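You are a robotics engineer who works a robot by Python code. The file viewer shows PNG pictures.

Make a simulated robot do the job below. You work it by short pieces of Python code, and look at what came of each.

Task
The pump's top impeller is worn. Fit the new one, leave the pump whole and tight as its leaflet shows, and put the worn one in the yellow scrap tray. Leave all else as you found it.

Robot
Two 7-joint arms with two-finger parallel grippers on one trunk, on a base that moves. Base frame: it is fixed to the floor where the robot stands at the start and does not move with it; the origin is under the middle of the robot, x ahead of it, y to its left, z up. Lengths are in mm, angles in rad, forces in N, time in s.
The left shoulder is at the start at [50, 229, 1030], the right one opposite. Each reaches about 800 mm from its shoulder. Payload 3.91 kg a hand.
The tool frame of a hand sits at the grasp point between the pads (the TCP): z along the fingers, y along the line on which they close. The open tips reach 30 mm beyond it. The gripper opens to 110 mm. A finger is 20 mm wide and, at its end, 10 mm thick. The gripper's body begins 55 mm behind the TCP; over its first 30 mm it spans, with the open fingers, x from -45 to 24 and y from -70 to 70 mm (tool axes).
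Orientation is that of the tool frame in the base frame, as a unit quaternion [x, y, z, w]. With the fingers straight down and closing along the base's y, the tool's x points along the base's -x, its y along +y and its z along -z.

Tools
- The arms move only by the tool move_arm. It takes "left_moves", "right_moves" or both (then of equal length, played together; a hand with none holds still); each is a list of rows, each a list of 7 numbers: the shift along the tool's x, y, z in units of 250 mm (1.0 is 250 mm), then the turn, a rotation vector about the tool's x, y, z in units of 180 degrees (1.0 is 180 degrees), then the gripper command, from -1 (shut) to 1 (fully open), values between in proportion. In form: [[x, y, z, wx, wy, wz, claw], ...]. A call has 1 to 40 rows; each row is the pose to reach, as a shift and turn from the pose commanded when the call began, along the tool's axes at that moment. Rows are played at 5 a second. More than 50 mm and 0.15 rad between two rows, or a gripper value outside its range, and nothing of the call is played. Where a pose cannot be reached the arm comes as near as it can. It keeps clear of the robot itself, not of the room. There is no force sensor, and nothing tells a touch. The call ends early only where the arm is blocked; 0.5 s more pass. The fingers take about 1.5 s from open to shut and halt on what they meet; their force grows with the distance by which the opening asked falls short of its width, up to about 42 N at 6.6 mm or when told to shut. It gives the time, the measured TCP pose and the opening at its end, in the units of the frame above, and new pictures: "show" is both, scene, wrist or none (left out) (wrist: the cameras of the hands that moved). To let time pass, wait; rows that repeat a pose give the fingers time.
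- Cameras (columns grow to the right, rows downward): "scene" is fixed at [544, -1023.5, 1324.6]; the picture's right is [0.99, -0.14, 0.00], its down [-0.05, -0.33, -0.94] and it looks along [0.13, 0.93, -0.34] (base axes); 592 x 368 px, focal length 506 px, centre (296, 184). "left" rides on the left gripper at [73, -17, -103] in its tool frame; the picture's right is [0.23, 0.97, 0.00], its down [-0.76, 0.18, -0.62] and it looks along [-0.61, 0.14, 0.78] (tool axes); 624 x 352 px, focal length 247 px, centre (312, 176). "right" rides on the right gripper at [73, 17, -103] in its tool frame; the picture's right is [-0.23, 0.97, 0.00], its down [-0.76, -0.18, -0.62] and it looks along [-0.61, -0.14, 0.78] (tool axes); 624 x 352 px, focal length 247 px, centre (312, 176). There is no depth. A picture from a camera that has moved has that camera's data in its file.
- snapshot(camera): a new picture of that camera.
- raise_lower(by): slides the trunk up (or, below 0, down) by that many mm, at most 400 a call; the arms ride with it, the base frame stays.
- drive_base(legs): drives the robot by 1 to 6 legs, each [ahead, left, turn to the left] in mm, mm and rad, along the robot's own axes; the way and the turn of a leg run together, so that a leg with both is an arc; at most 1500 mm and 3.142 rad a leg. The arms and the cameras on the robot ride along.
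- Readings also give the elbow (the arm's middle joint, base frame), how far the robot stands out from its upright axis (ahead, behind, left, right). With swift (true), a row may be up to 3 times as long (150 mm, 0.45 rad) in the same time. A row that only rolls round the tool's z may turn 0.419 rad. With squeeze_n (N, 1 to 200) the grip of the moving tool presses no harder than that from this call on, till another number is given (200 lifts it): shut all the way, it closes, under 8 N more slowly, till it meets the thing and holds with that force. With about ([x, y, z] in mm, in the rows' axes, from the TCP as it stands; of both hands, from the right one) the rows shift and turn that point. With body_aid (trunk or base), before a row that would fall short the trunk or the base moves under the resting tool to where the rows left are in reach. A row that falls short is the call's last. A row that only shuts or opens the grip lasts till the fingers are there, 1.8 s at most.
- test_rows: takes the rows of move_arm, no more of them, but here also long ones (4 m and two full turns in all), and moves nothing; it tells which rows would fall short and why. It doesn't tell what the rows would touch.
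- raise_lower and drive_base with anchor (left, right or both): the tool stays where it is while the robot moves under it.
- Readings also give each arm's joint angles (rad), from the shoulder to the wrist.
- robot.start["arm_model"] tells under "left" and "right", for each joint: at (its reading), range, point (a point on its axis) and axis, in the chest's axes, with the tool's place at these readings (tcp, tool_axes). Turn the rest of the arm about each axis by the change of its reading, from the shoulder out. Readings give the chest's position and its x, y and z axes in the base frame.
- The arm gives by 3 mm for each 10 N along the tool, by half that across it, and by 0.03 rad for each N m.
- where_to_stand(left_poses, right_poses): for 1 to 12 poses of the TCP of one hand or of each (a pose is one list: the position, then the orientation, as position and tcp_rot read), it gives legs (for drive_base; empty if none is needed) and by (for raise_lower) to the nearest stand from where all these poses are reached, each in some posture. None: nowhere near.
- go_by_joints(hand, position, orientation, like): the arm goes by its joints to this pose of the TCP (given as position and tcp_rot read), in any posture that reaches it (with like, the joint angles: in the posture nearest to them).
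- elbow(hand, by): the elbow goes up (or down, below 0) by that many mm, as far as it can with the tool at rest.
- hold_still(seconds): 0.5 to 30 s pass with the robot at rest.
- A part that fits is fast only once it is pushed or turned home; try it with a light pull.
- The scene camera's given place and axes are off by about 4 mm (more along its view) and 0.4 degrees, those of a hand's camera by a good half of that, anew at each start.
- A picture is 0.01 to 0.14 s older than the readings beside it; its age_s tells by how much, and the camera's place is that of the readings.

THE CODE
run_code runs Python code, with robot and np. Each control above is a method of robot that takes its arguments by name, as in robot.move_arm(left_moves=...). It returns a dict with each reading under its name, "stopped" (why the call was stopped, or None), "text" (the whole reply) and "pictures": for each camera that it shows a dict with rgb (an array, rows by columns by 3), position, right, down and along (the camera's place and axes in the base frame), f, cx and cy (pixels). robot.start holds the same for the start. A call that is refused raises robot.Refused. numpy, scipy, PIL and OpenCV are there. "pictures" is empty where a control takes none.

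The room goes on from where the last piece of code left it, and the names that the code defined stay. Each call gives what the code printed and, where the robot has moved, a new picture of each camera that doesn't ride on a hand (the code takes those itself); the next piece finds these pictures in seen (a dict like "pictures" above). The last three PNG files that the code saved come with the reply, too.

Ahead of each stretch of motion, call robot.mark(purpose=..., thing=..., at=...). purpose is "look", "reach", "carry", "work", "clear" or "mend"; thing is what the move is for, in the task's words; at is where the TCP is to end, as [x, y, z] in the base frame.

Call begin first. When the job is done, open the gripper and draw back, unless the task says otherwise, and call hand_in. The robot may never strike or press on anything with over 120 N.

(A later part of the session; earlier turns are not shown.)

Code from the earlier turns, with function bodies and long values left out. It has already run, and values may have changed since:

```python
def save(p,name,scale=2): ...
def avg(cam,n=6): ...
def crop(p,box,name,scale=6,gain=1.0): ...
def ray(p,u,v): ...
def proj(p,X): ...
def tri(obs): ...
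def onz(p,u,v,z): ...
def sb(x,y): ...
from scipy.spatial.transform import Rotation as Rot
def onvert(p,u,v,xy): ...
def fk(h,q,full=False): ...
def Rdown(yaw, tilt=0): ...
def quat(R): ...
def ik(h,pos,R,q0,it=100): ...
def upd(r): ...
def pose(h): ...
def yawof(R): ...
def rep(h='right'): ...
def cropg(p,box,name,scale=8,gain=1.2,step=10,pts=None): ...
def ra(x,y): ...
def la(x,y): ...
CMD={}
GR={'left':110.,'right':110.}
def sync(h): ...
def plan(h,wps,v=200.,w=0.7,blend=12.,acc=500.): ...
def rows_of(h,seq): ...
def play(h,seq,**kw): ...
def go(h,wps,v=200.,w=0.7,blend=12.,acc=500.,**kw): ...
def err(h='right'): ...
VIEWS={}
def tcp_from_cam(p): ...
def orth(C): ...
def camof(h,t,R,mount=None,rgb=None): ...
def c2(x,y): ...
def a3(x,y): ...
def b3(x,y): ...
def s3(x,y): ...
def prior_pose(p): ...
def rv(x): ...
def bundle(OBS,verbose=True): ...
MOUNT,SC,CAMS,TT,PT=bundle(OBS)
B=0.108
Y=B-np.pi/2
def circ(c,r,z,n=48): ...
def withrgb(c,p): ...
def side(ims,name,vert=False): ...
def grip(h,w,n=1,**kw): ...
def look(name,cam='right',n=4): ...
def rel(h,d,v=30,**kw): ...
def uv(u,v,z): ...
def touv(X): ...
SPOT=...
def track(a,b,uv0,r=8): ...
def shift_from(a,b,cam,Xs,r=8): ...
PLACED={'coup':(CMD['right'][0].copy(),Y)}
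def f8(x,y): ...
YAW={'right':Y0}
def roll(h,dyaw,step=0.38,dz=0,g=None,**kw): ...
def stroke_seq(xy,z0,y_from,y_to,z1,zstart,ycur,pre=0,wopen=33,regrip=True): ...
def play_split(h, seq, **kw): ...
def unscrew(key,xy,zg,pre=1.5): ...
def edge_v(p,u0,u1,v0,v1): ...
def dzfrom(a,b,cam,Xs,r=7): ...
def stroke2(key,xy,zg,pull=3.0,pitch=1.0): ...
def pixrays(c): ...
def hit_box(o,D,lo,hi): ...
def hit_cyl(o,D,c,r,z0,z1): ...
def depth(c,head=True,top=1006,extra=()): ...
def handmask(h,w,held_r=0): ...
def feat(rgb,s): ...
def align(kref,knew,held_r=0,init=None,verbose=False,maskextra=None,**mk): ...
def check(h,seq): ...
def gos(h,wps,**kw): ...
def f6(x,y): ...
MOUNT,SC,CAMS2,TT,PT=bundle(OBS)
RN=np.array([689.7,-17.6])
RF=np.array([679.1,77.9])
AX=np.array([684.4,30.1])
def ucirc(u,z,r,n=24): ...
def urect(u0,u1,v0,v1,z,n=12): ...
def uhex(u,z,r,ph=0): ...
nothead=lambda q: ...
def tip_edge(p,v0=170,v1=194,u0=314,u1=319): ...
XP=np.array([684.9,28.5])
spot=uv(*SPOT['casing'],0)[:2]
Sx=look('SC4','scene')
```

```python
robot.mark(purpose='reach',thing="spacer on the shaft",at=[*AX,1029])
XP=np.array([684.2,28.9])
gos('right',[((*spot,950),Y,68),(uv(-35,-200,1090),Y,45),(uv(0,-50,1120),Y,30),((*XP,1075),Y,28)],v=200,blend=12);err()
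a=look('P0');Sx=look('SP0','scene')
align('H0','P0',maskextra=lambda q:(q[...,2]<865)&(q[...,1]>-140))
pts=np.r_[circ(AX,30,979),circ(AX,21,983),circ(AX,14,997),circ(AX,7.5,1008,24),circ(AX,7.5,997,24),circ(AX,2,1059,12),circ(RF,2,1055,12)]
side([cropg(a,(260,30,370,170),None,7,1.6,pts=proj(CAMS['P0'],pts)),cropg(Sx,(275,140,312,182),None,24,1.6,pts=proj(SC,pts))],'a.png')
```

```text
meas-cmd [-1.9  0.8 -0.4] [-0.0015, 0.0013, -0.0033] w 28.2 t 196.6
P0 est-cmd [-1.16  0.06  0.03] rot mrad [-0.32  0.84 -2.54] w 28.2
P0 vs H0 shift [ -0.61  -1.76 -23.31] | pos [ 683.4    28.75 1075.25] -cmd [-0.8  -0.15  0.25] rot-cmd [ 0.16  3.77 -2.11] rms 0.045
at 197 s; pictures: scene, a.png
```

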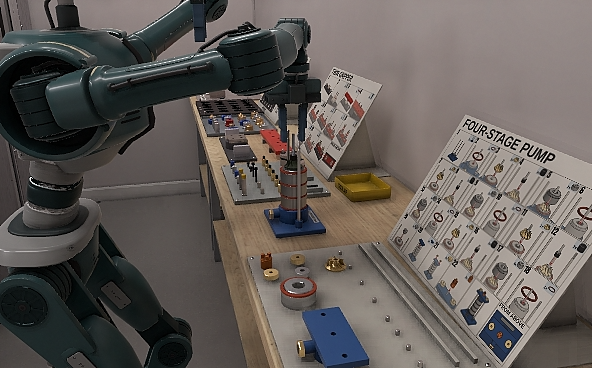

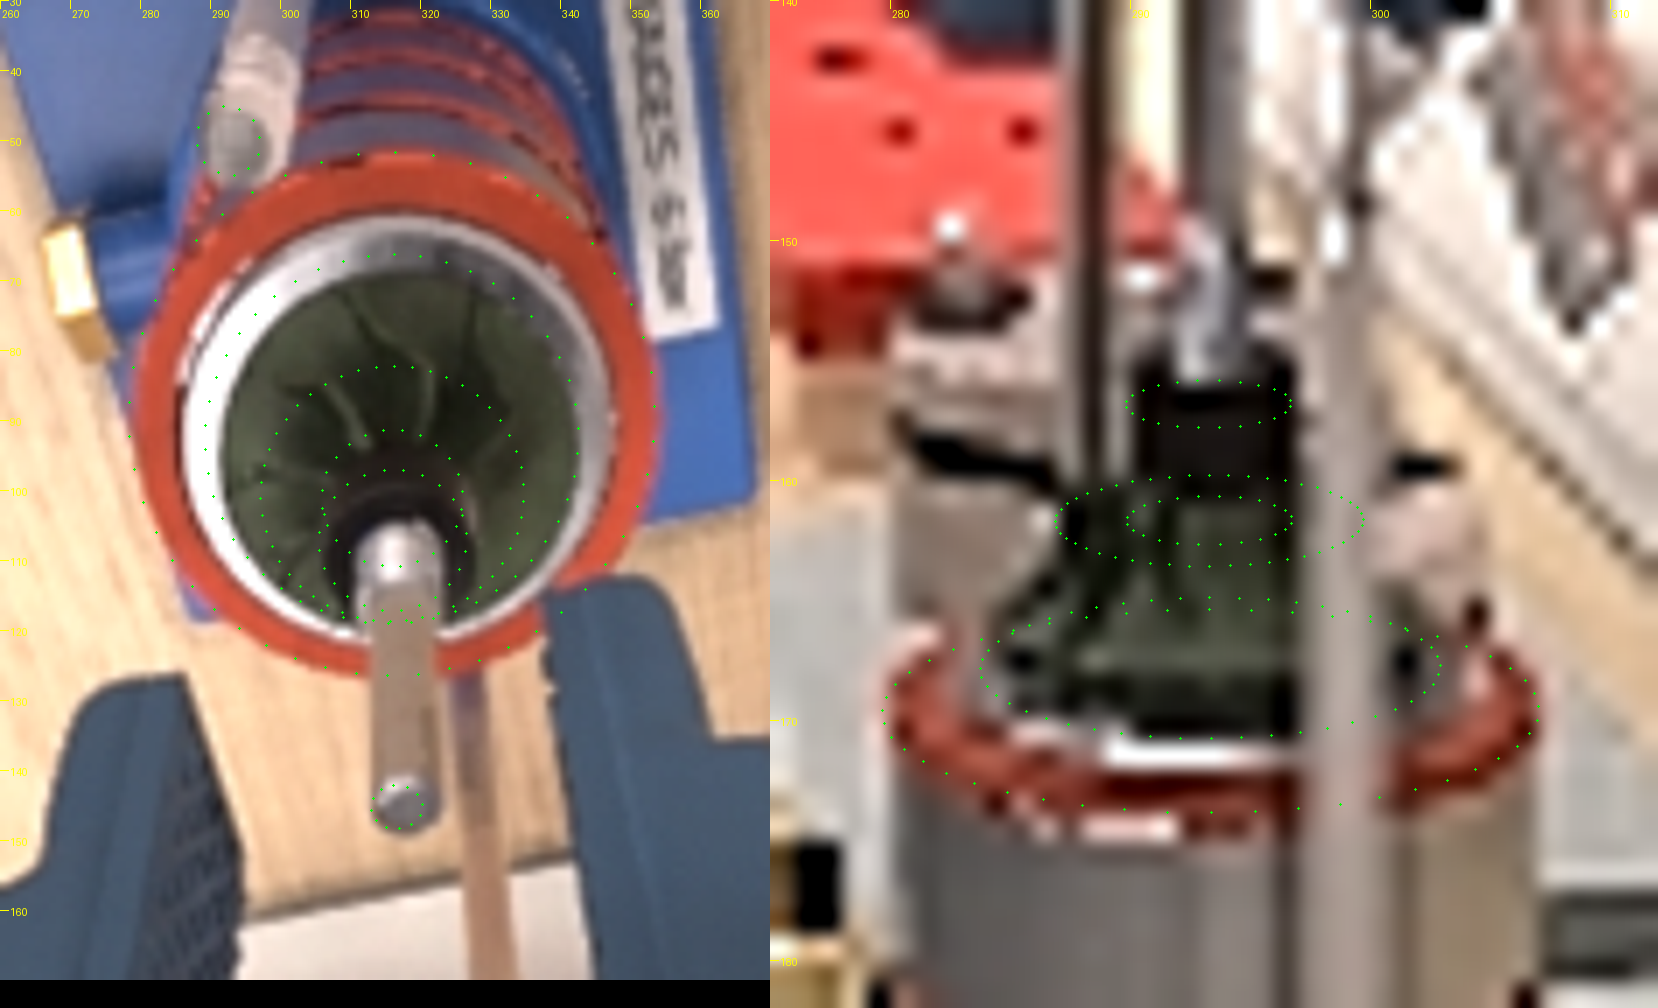

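```python
XP=np.array([684.9,29.8])
gos('right',[((*XP,1032),Y,26)],v=60);err()
a=look('P1')
align('P0','P1',head=False,top=979,maskextra=lambda q:(q[...,2]<865)&(q[...,1]>-140))
grip('right',0,squeeze_n=25);err();b=look('P2')
pts=np.r_[circ(AX,30,979),circ(AX,20,984),circ(AX,7.5,1010,24),circ(AX,7.5,998,24),circ(AX,2,1059,12)]
side([cropg(a,(265,65,365,215),None,7,1.9,pts=proj(CAMS['P1'],pts)),cropg(b,(265,65,365,215),None,7,1.9)],'a.png')
```

```text
meas-cmd [0.1 1.2 0.4] [-0.0015, 0.0013, -0.0005] w 25.8 t 198.3
P1 est-cmd [0.41 0.6  0.13] rot mrad [ 0.11  0.86 -0.68] w 25.8
P1 vs P0 shift [  2.39   2.03 -43.13] | pos [ 685.8    30.77 1032.12] -cmd [0.9  0.97 0.12] rot-cmd [0.81 2.33 0.49] rms 0.073
  meas-cmd [ 0.1  1.1 -0.3] [0.0012, 0.0043, 0.0024] w 14.5 t 199.1
P2 est-cmd [ 0.1   0.77 -0.18] rot mrad [0.79 2.95 0.75] w 14.5
at 199 s; pictures: scene, a.png
```

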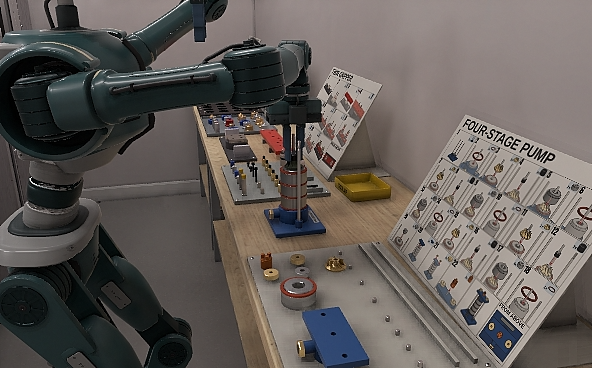

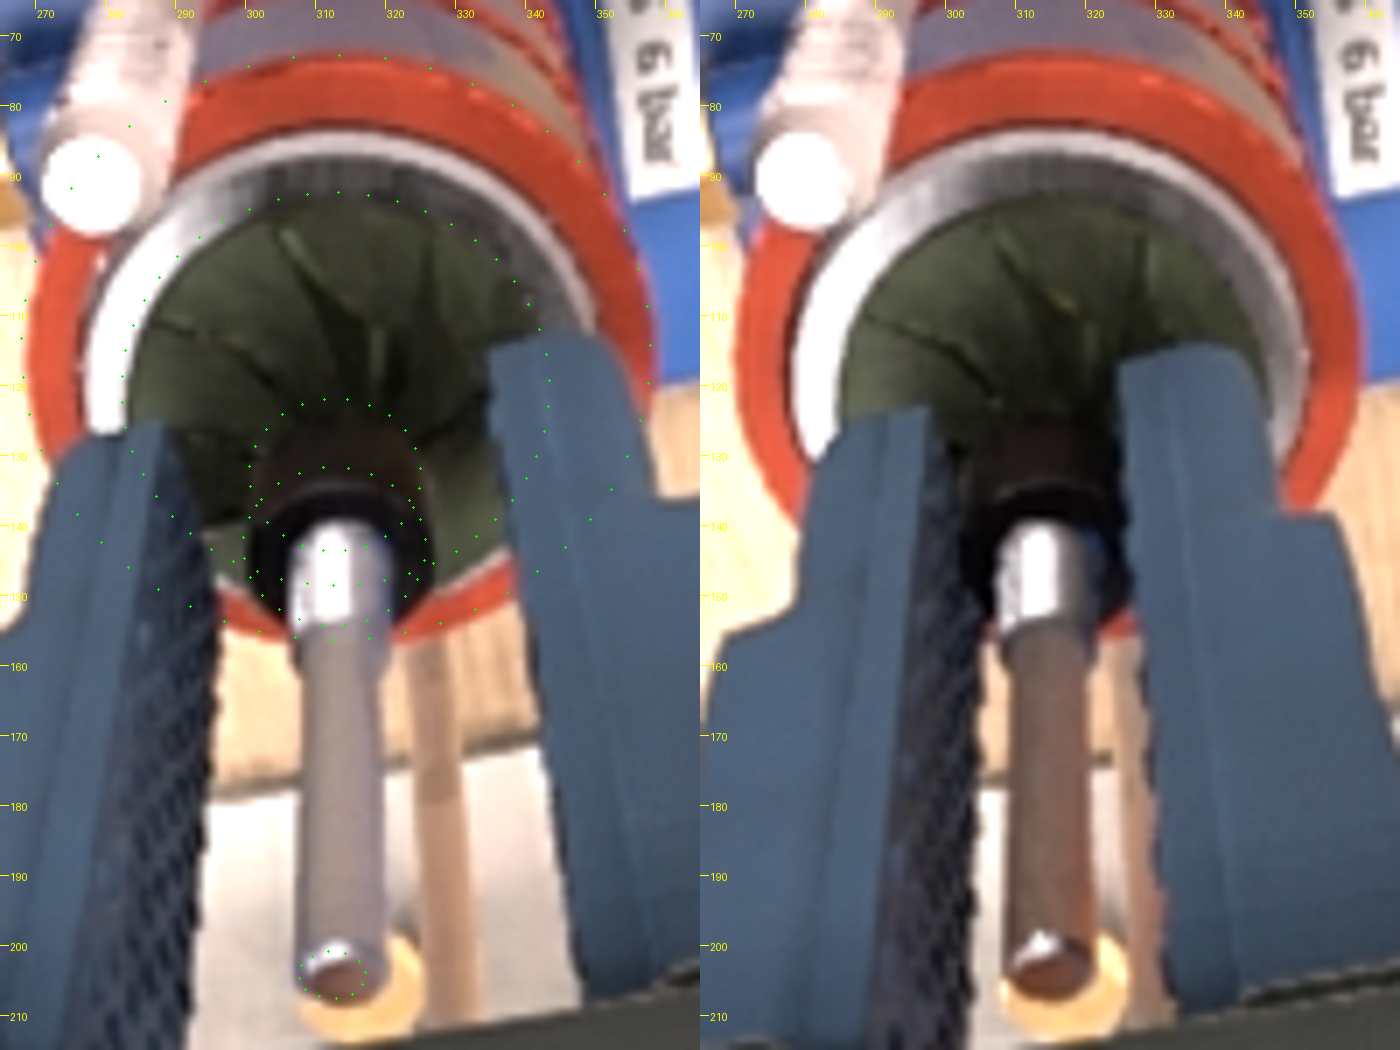

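```python
SPOT['spacer']=(0,-285);spot=uv(*SPOT['spacer'],0)[:2]
robot.mark(purpose='carry',thing="spacer",at=[*spot,889])
XP=np.array([684.2,29.4])
gos('right',[((*XP,1100),Y)],v=45);err()
a=look('P3');Sx=look('SP3','scene',8)
align('H0','P3',held_r=9,maskextra=lambda q:(q[...,2]<865)&(q[...,1]>-140))
IMP=PT['impB'][:2].copy()
pts=np.r_[circ(IMP,20,858),circ(IMP,13,872)]
side([cropg(a,(270,45,360,170),None,7,1.7),cropg(Sx,(278,150,310,178),None,22,1.7),cropg(Sx,(320,248,352,276),None,22,1.2,pts=proj(SC,pts))],'a.png')
cropg(VIEWS['R8'],(470,85,570,170),'b.png',12,1.2,pts=proj(CAMS['R8'],np.r_[circ(IMP,20,858),circ(IMP,20,856),circ(IMP,13,872),circ(IMP,4.2,872,16),circ(IMP,6.5,872,16)]))
```

```text
meas-cmd [-1.3  0.4  1.8] [-0.0027, -0.003, -0.0005] w 14.4 t 201.3
P3 est-cmd [-0.68  0.09  0.9 ] rot mrad [-0.95 -1.95  0.34] w 14.4
P3 vs H0 shift [ 0.57 -0.82  3.29] | pos [ 684.58   29.68 1101.84] -cmd [0.38 0.28 1.84] rot-cmd [-3.76 -0.97 -1.54] rms 0.045
at 201 s; pictures: scene, b.png
```

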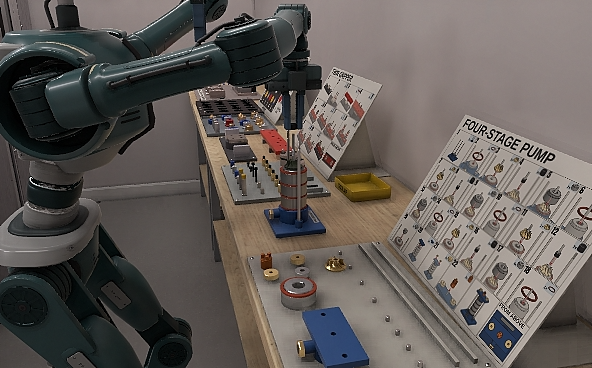

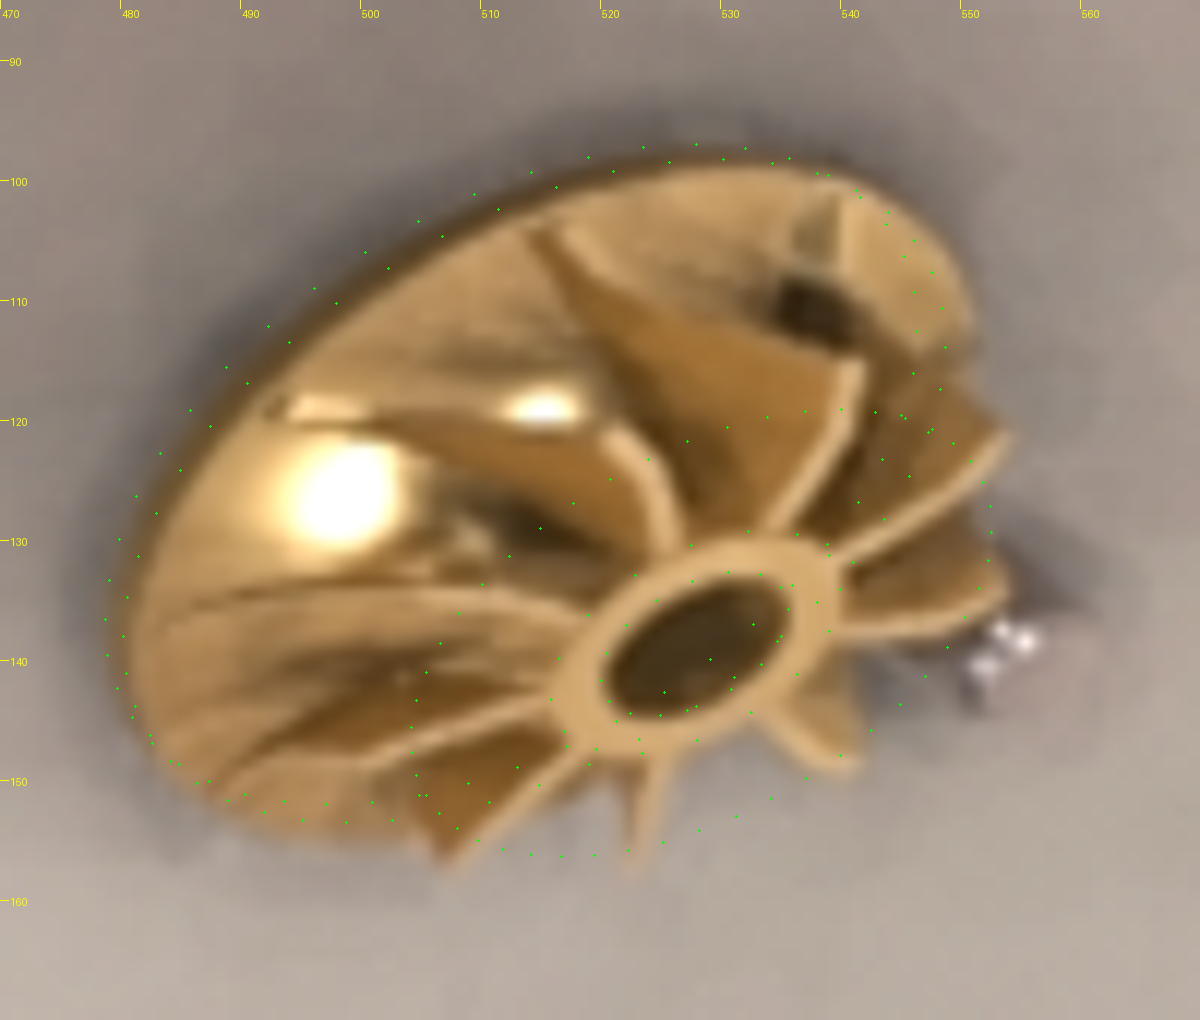

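View /workdir/runs/start0/a.png

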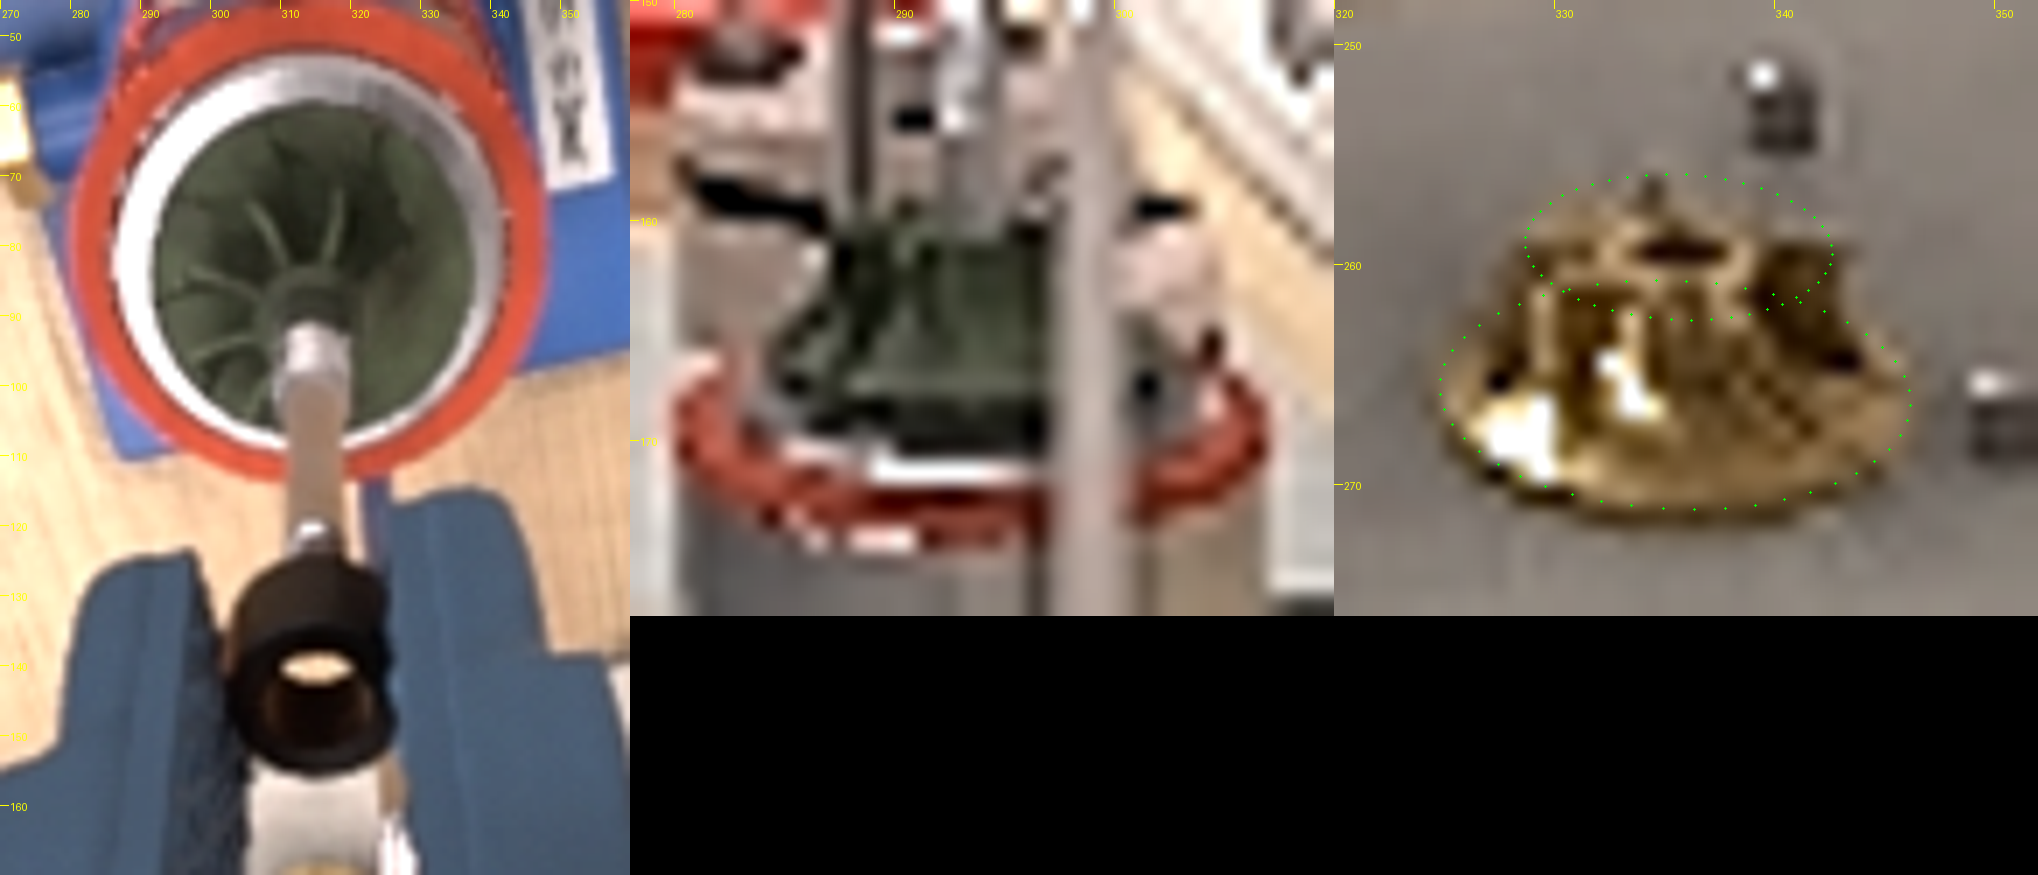

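```python
def play2(sl,sr,dl=0,dr=0,**kw):
    sl=[(CMD['left'][0],CMD['left'][1],GR['left'])]*dl+sl;sr=[(CMD['right'][0],CMD['right'][1],GR['right'])]*dr+sr
    n=max(len(sl),len(sr));sl=sl+[sl[-1]]*(n-len(sl));sr=sr+[sr[-1]]*(n-len(sr));assert n<=40
    L=[[float(x) for x in r] for r in rows_of('left',sl)];R=[[float(x) for x in r] for r in rows_of('right',sr)]
    t=robot.test_rows(left_moves=L,right_moves=R)['text'];assert 'every row' in t,t
    r=upd(robot.move_arm(left_moves=L,right_moves=R,**kw))
    for h,s in (('left',sl),('right',sr)): CMD[h]=(s[-1][0].copy(),s[-1][1].copy());GR[h]=s[-1][2]
    if r['stopped']: print('STOPPED',r['text'])
    return r
for (l,s) in [((1065,1052),(897,615)),((1399,1067),(760,497)),((1373,1263),(1045,463))]:
    print('tray',tri([(CAMS['L1'],*la(*l)),(SC,*sb(*s))]))
print('board corner',onz(SC,*sb(700,520),850),onz(CAMS['L1'],690/2,354/2,850))
print('left cmd',CMD['left'][0],'meas',pose('left')[0],Rot.from_matrix(pose('left')[1]@CMD['left'][1].T).as_rotvec())
# the base drive carried the left hand along: take its pose from the mean of the readings since then
CMD['left']=(np.mean([[497.7,134.7,1278.5],[498.0,134.7,1278.7],[498.5,133.3,1277.9],[497.2,135.3,1278.3],pose('left')[0]],0),Rdown(0.002))
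YL=B+np.pi/2
sr=plan('right',[(uv(0,-120,1112),Y),((*spot,1000),Y),((*spot,899),Y)],v=180,acc=400,blend=22)
sl=plan('left',[((640,70,1170),YL-0.5,60),((*AX,1105),YL,48)],v=150,w=0.7,blend=15)
print(len(sr),len(sl))
play2(sl,sr,dl=3);err('right');err('left');rep('left');YAW['left']=YL
look('P4');a=look('W0','left');save(a,'a.png')
```

```text
tray (array([846.05, 134.23, 879.34]), [array([ 0.02, -0.15]), array([ 0.12, -0.1 ])])
tray (array([828.71, 260.13, 875.76]), [array([-0.04,  0.27]), array([-0.21,  0.17])])
tray (array([933.89, 278.54, 876.65]), [array([-0.03,  0.23]), array([-0.18,  0.18])])
board corner [819.63 313.63 850.  ] [819.79 302.75 850.  ]
left cmd [ 497.7  134.7 1278.5] meas [ 499.   134.3 1279.1] [0. 0. 0.]
14 14
  meas-cmd [-0.52  1.54 -0.2 ] [0.0013, 0.0015, -0.0005] w 14.4 t 205.2
  meas-cmd [-0.2  0.9 -0.9] [0.007, 0.0018, -0.0005] w 47.6 t 205.2
left pos [ 684.2   31.  1104.1] yaw 1.678 z [-0.0018, 0.007, -1.0] w 47.6 q [ 2.06  0.23 -1.84  1.51 -1.09  1.47 -0.28] chest [233.2, 20.4, 1179.4] t 205.2 stop None
P4 est-cmd [-0.53  0.72  0.1 ] rot mrad [ 0.43  0.96 -0.55] w 14.4
W0 est-cmd [-0.61  0.69 -0.83] rot mrad [ 3.58  1.28 -0.45] w 47.6
at 205 s; pictures: scene, a.png
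```

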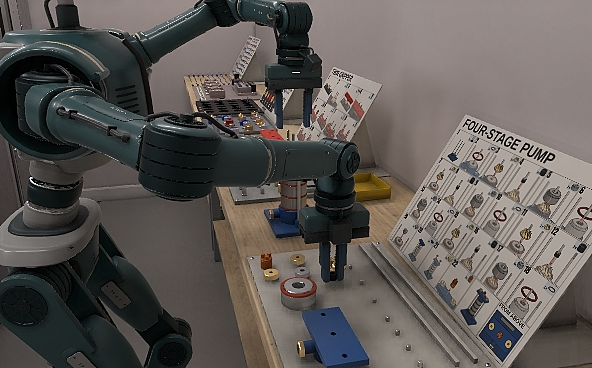

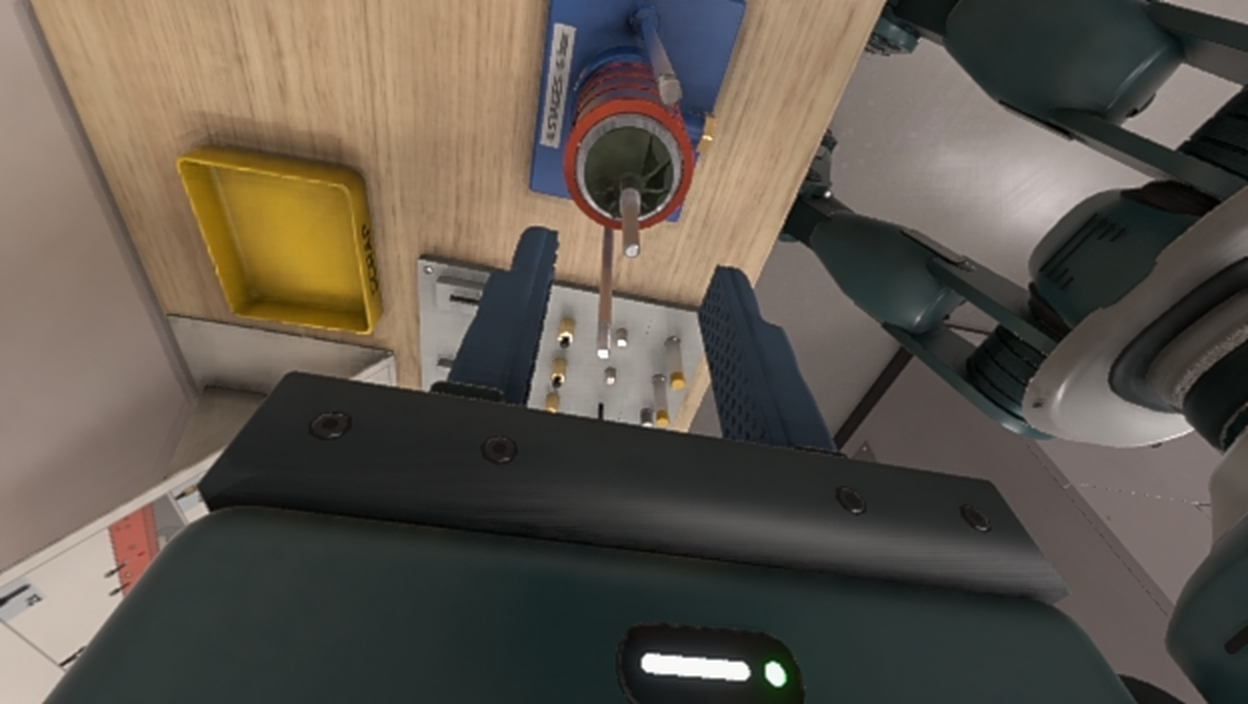

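```python
pts=np.r_[circ(AX,30,979),circ(AX,20,985),circ(AX,2,1059,12),circ(RF,2,1055,12),circ(RN,2,1055,12)]
tl=camof('left',np.zeros(3),np.eye(3));w=47.6+1.5
fp=proj(tl,[[10,w/2,30],[10,-w/2,30],[-10,w/2,30],[-10,-w/2,30]]);print(fp)
cropg(a,(250,0,380,195),'a.png',8,1.2,pts=np.r_[proj(CAMS['W0'],pts),fp])
print([onz(CAMS['W0'],u/2,v/2,877) for u,v in [(180,160),(360,175),(372,334),(232,312)]])
```

```text
[[360.09 127.43]
 [280.02 110.  ]
 [349.58 154.26]
 [275.25 139.4 ]]
[array([951.88, 156.18, 877.  ]), array([840.2 , 127.43, 877.  ]), array([828.46, 263.66, 877.  ]), array([935.88, 277.8 , 877.  ])]
at 205 s; pictures: a.png
```

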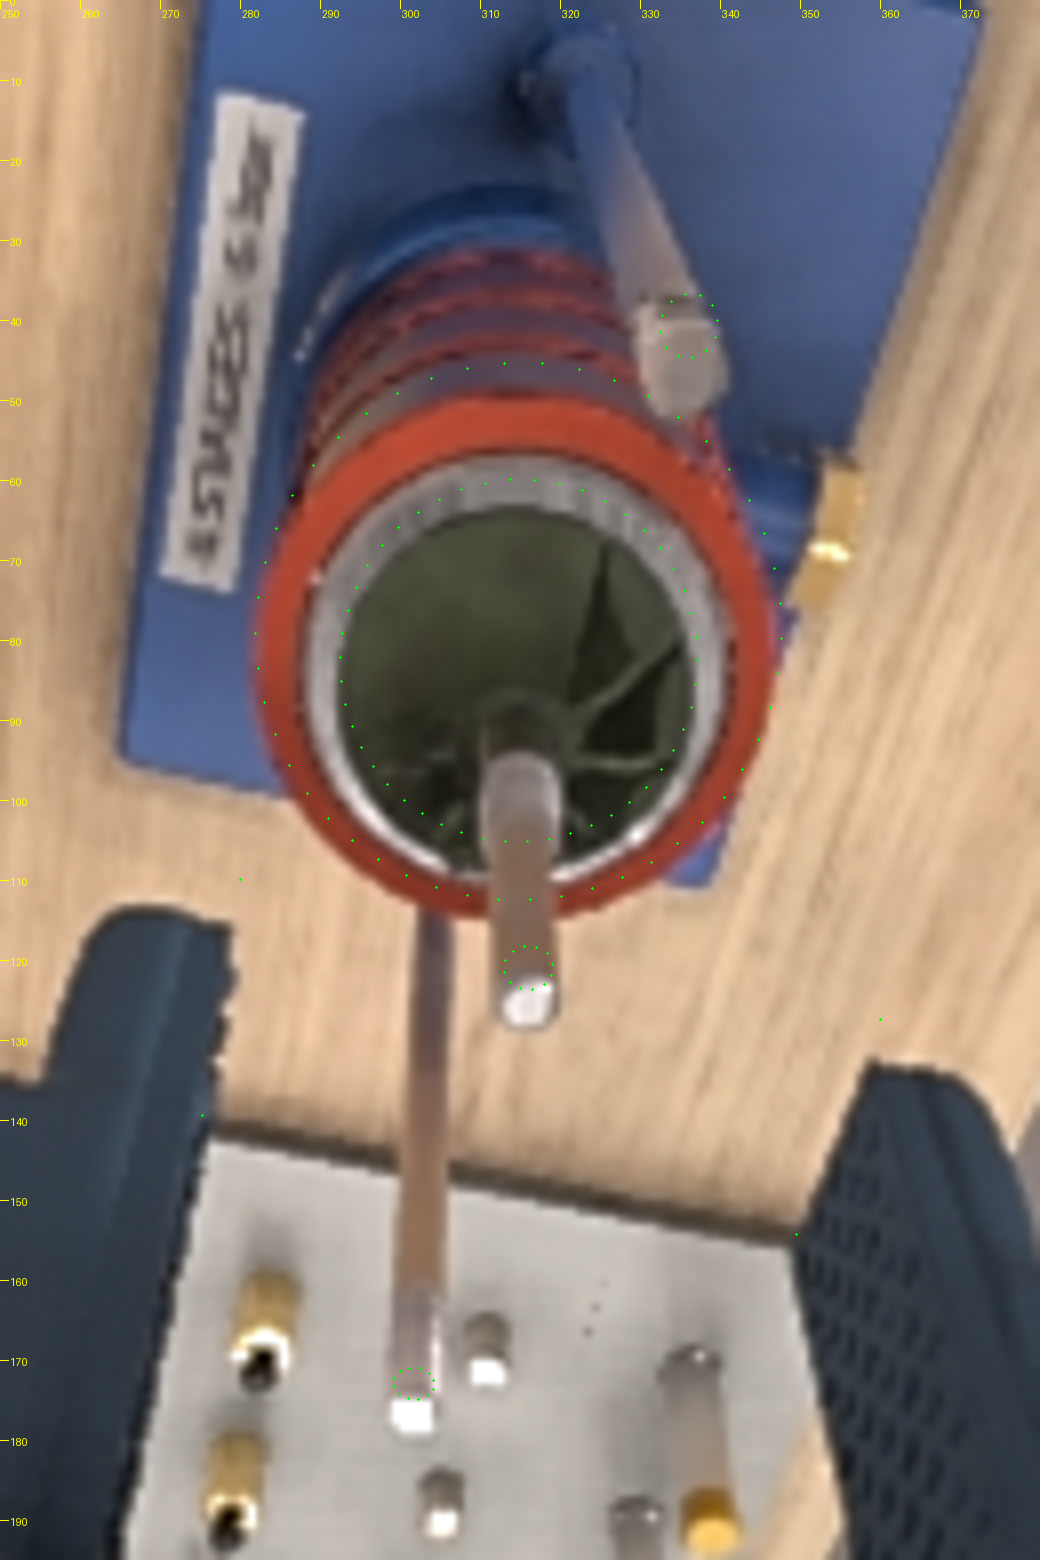

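```python
robot.mark(purpose='reach',thing="worn impeller",at=[*AX,1021])
XL=AX+np.array([0.3,-0.3])
sl=plan('left',[((*XL,1021.5),YL,44)],v=80)
sr=plan('right',[((*spot,888.3),Y)],v=12)
play2(sl,sr);err('right');err('left')
look('P5');look('W1','left')
PLACED['spacer']=(CMD['right'][0].copy(),Y)
play2([(CMD['left'][0],CMD['left'][1],0)],[(CMD['right'][0],CMD['right'][1],26)],squeeze_n=30);err('left');err('right')
look('P6');look('W2','left')
side([cropg(VIEWS[k_],(260,70,370,220),None,5,1.5) for k_ in ['W1','W2']],'a.png')
side([cropg(VIEWS[k_],(260,0,380,190),None,4,1.2) for k_ in ['P4','P5','P6']],'b.png')
```

```text
meas-cmd [-0.62  1.44 -0.5 ] [0.0013, 0.0015, -0.0005] w 14.4 t 207.1
  meas-cmd [-0.5 -0.5  0. ] [0.0, 0.0, -0.0005] w 44.2 t 207.1
P5 est-cmd [-0.19  0.52 -0.24] rot mrad [1.13 1.59 0.07] w 14.4
W1 est-cmd [-0.78 -0.13 -0.16] rot mrad [-0.16 -0.55 -1.88] w 44.2
  meas-cmd [0.2 0.  2.6] [-0.0012, -0.0043, -0.0033] w 29.5 t 208.4
  meas-cmd [-0.82  1.44 -0.5 ] [0.0, 0.0, -0.0005] w 26.5 t 208.4
P6 est-cmd [-0.32  0.5  -0.21] rot mrad [0.72 1.05 0.06] w 26.5
W2 est-cmd [-0.36  0.12  1.56] rot mrad [-1.88 -2.97 -2.06] w 29.5
at 208 s; pictures: scene, a.png, b.png
```

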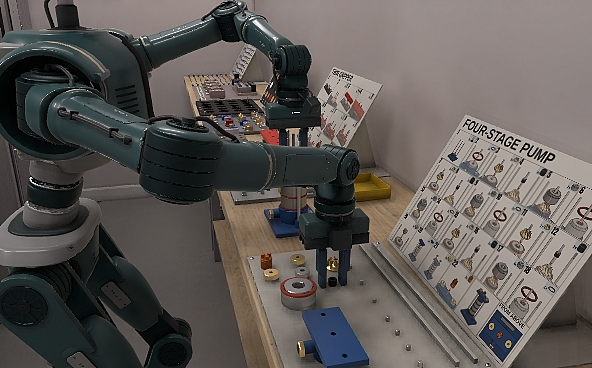

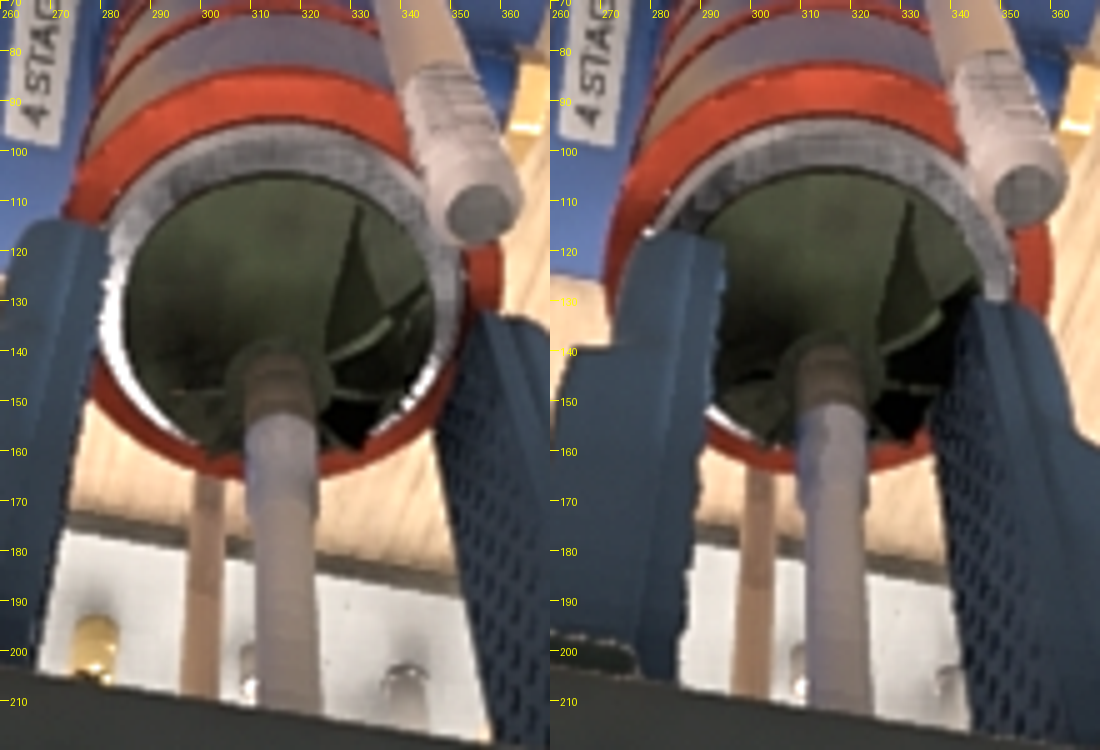

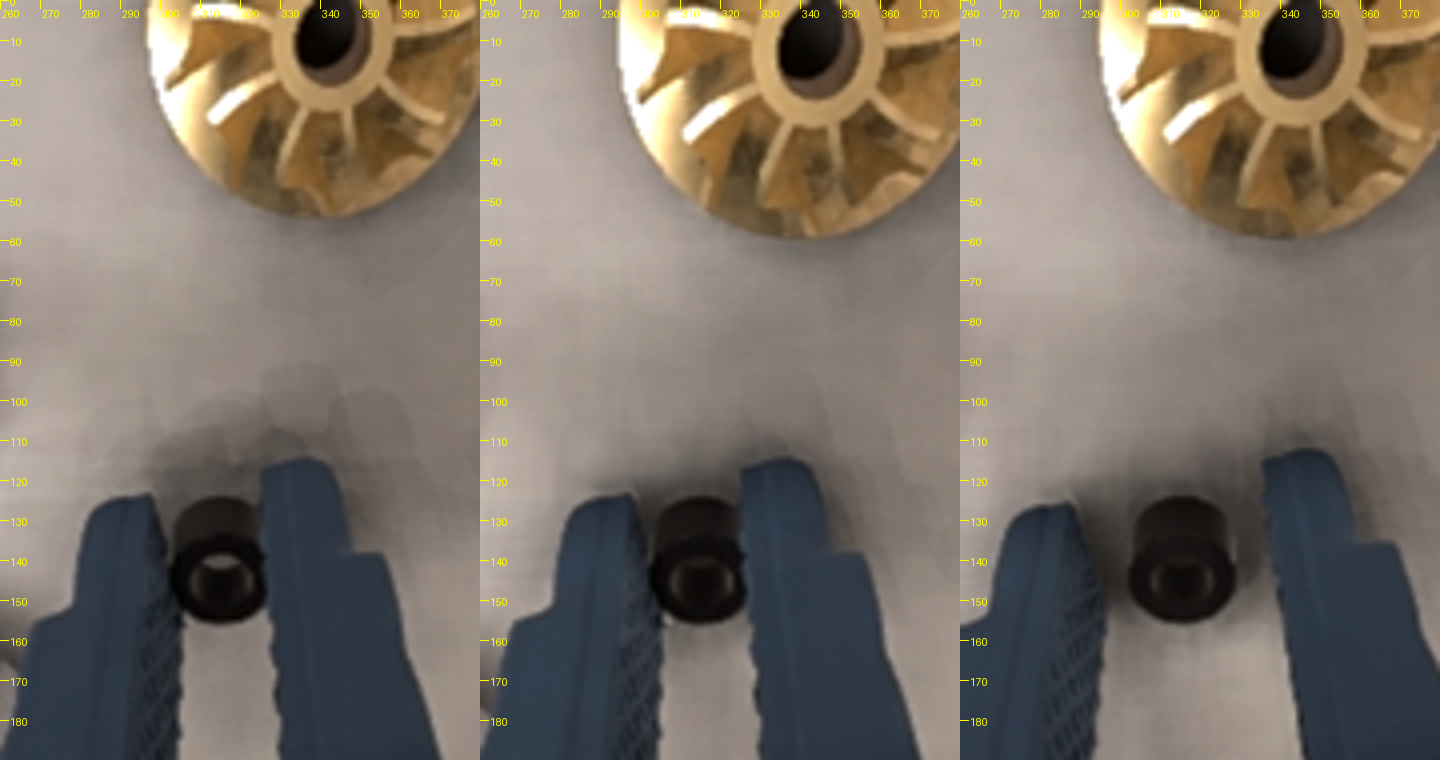

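```python
robot.mark(purpose='work',thing="worn impeller",at=[*AX,1105])
gos('left',[((*XL,1035),YL)],v=20);err('left')
look('W3','left')
side([cropg(VIEWS[k_],(260,70,370,220),None,6,1.6) for k_ in ['W2','W3']],'a.png')
```

```text
meas-cmd [0.2 0.5 1.5] [-0.0012, -0.0043, -0.0033] w 29.5 t 209.5
W3 est-cmd [-0.45  0.67  0.71] rot mrad [-1.43 -3.3  -2.17] w 29.5
at 210 s; pictures: scene, a.png
```

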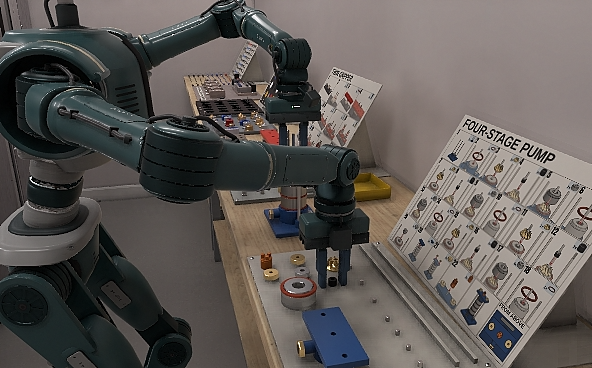

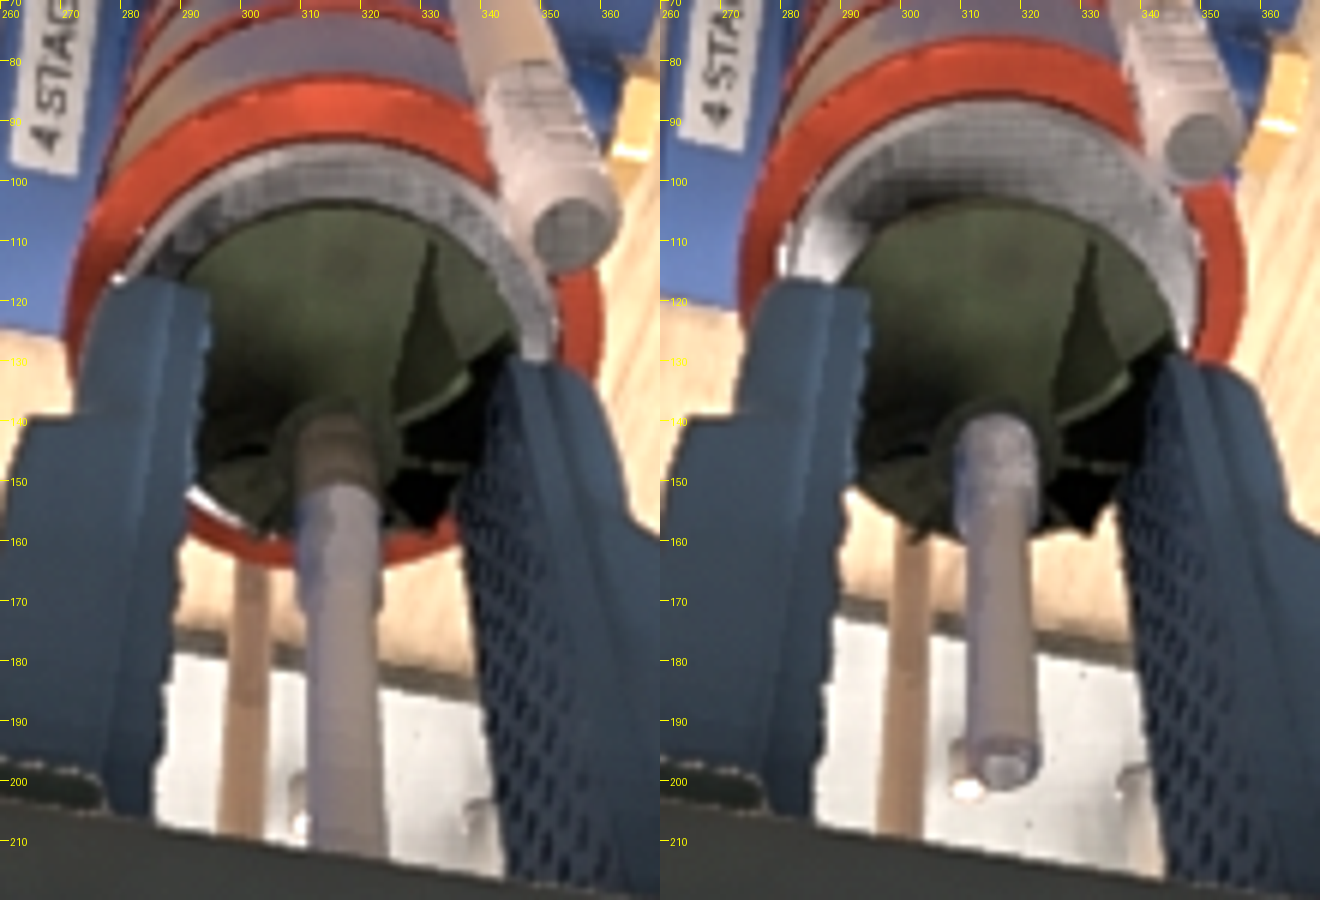

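```python
robot.mark(purpose='carry',thing="worn impeller",at=[878,200,893])
XI=IMP-np.array([-0.3,0.7])
sl=plan('left',[((*XL,1112),YL)],v=50)
sr=plan('right',[((*spot,925),Y,30),((*XI,925),Y,42),((*XI,912),Y,42)],v=70,blend=6)
play2(sl,sr);err('left');err('right')
look('W4','left');a=look('I0')
def Rtilt(yaw,t): return rv([0,-t,0])@Rdown(yaw)
for t in [0,0.08,0.15,0.22]:
    s=plan('left',[((790,140,1110),Rtilt(YL,t/2)),((878,200,960),Rtilt(YL,t)),((878,200,893),Rtilt(YL,t))],v=180,blend=20)
    print(t,check('left',s))
pts=np.r_[circ(IMP,20,858),circ(IMP,14,872),circ(IMP,4.2,872,16)]
side([cropg(VIEWS['W4'],(260,40,370,200),None,6,1.5),cropg(a,(260,60,370,200),None,7,1.1,pts=proj(CAMS['I0'],pts))],'a.png')
```

```text
meas-cmd [0.7 0.5 1.9] [-0.0013, -0.0015, -0.0061] w 29.5 t 212.0
  meas-cmd [-0.82  2.31  1.1 ] [-0.0015, 0.0013, -0.0005] w 41.9 t 212.0
W4 est-cmd [0.   0.13 0.92] rot mrad [-2.32 -1.36 -3.94] w 29.5
I0 est-cmd [-0.44  1.38  0.08] rot mrad [-0.04  1.86  0.24] w 41.9
0 True
0.08 True
0.15 True
0.22 True
at 212 s; pictures: scene, a.png
```

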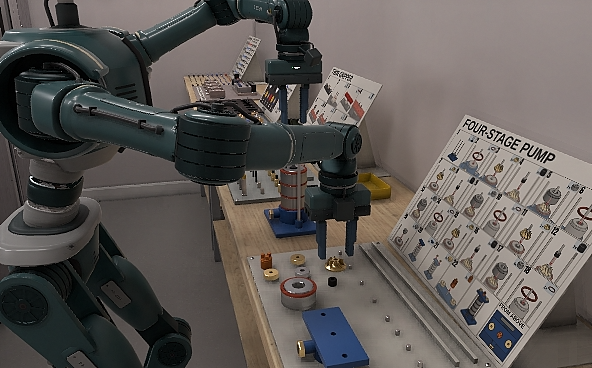

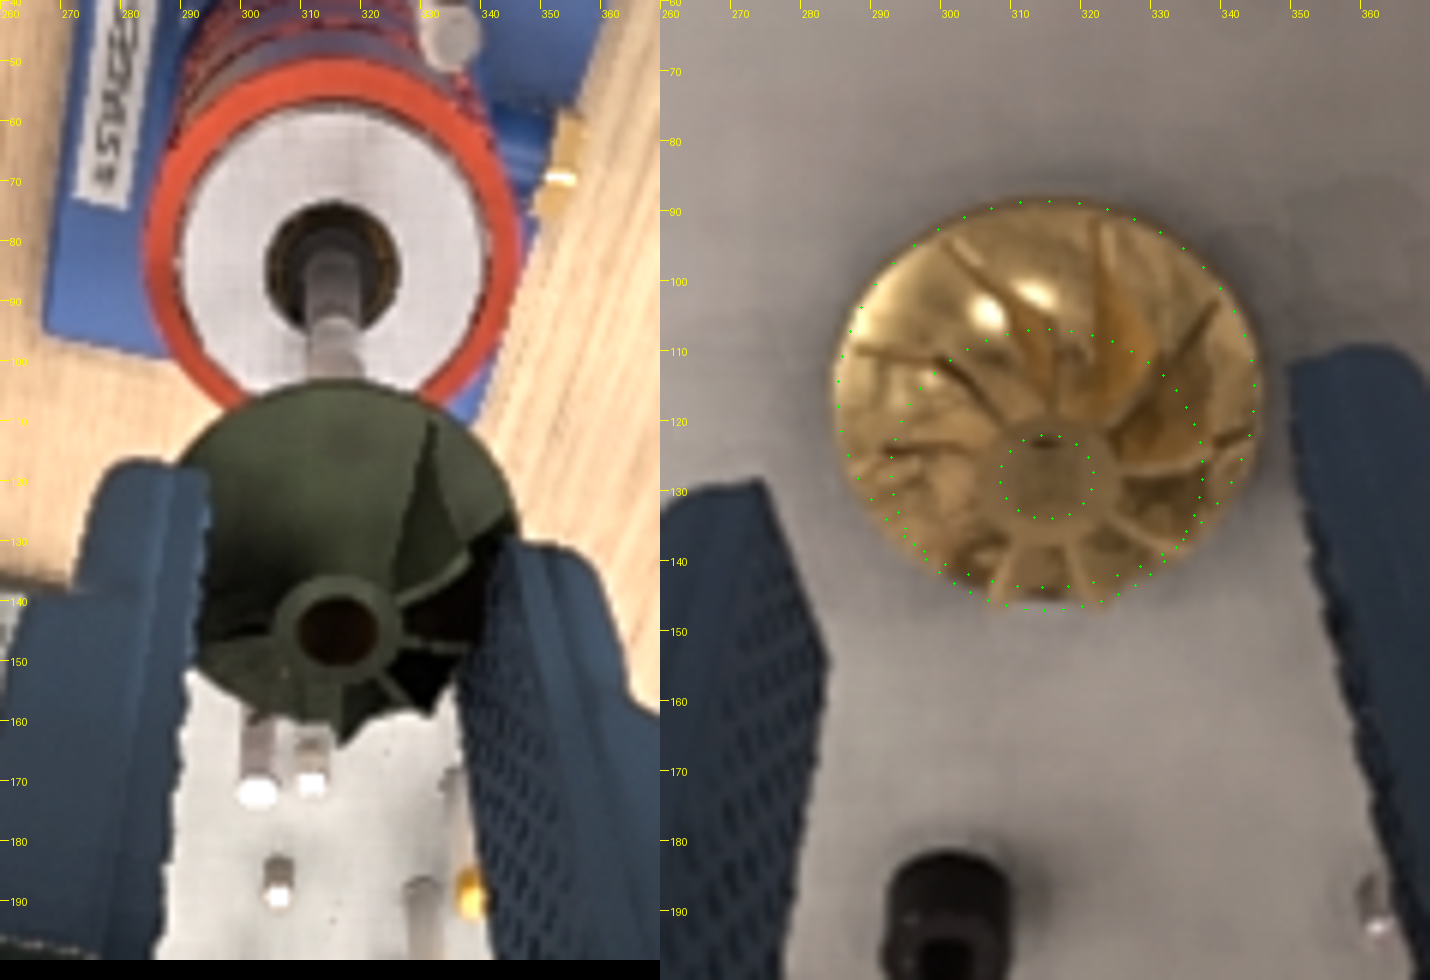

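```python
print('peg2',touv(onz(CAMS['C0'],371,186.3,866)),'imp',touv(PT['impB']))
YI=Y+0.35
XI=IMP-np.array([-0.3,1.0])
TL=0.12
sl=plan('left',[((790,140,1112),Rtilt(YL,TL/2)),((878,200,970),Rtilt(YL,TL)),((878,200,908),Rtilt(YL,TL))],v=170,acc=350,blend=20)
sr=plan('right',[((*XI,905),YI,40),((*XI,894.5),YI,40)],v=15,w=0.3,blend=2)
play2(sl,sr);err('left');err('right');rep('left');YAW['right']=YI
b=look('W5','left');a=look('I1');Sx=look('SW5','scene')
pts=np.r_[circ(IMP,20,858),circ(IMP,14,872),circ(IMP,4.2,872,16)]
side([cropg(b,(130,0,500,220),None,3,1.1),cropg(a,(260,70,380,200),None,6,1.1,pts=proj(CAMS['I1'],pts))],'a.png')
```

```text
peg2 [  48.4 -232.2  866. ] imp [  24.99 -226.12  872.15]
  meas-cmd [-0.5  0.6  0.4] [0.0008, 0.001, -0.0003] w 29.5 t 215.2
  meas-cmd [-0.12  1.31  0.8 ] [0.0004, 0.0045, -0.0061] w 40.1 t 215.2
left pos [877.5 200.6 908.4] yaw 1.679 z [0.1187, 0.0007, -0.9929] w 29.5 q [ 1.57  0.26 -1.96  0.76 -1.34  1.19 -0.98] chest [233.8, 20.9, 1181.7] t 215.2 stop None
W5 est-cmd [-0.62  0.28  0.28] rot mrad [ 0.54  0.46 -0.34] w 29.5
I1 est-cmd [-0.17  0.99  0.71] rot mrad [ 1.16  2.42 -3.43] w 40.1
at 215 s; pictures: scene, a.png
```

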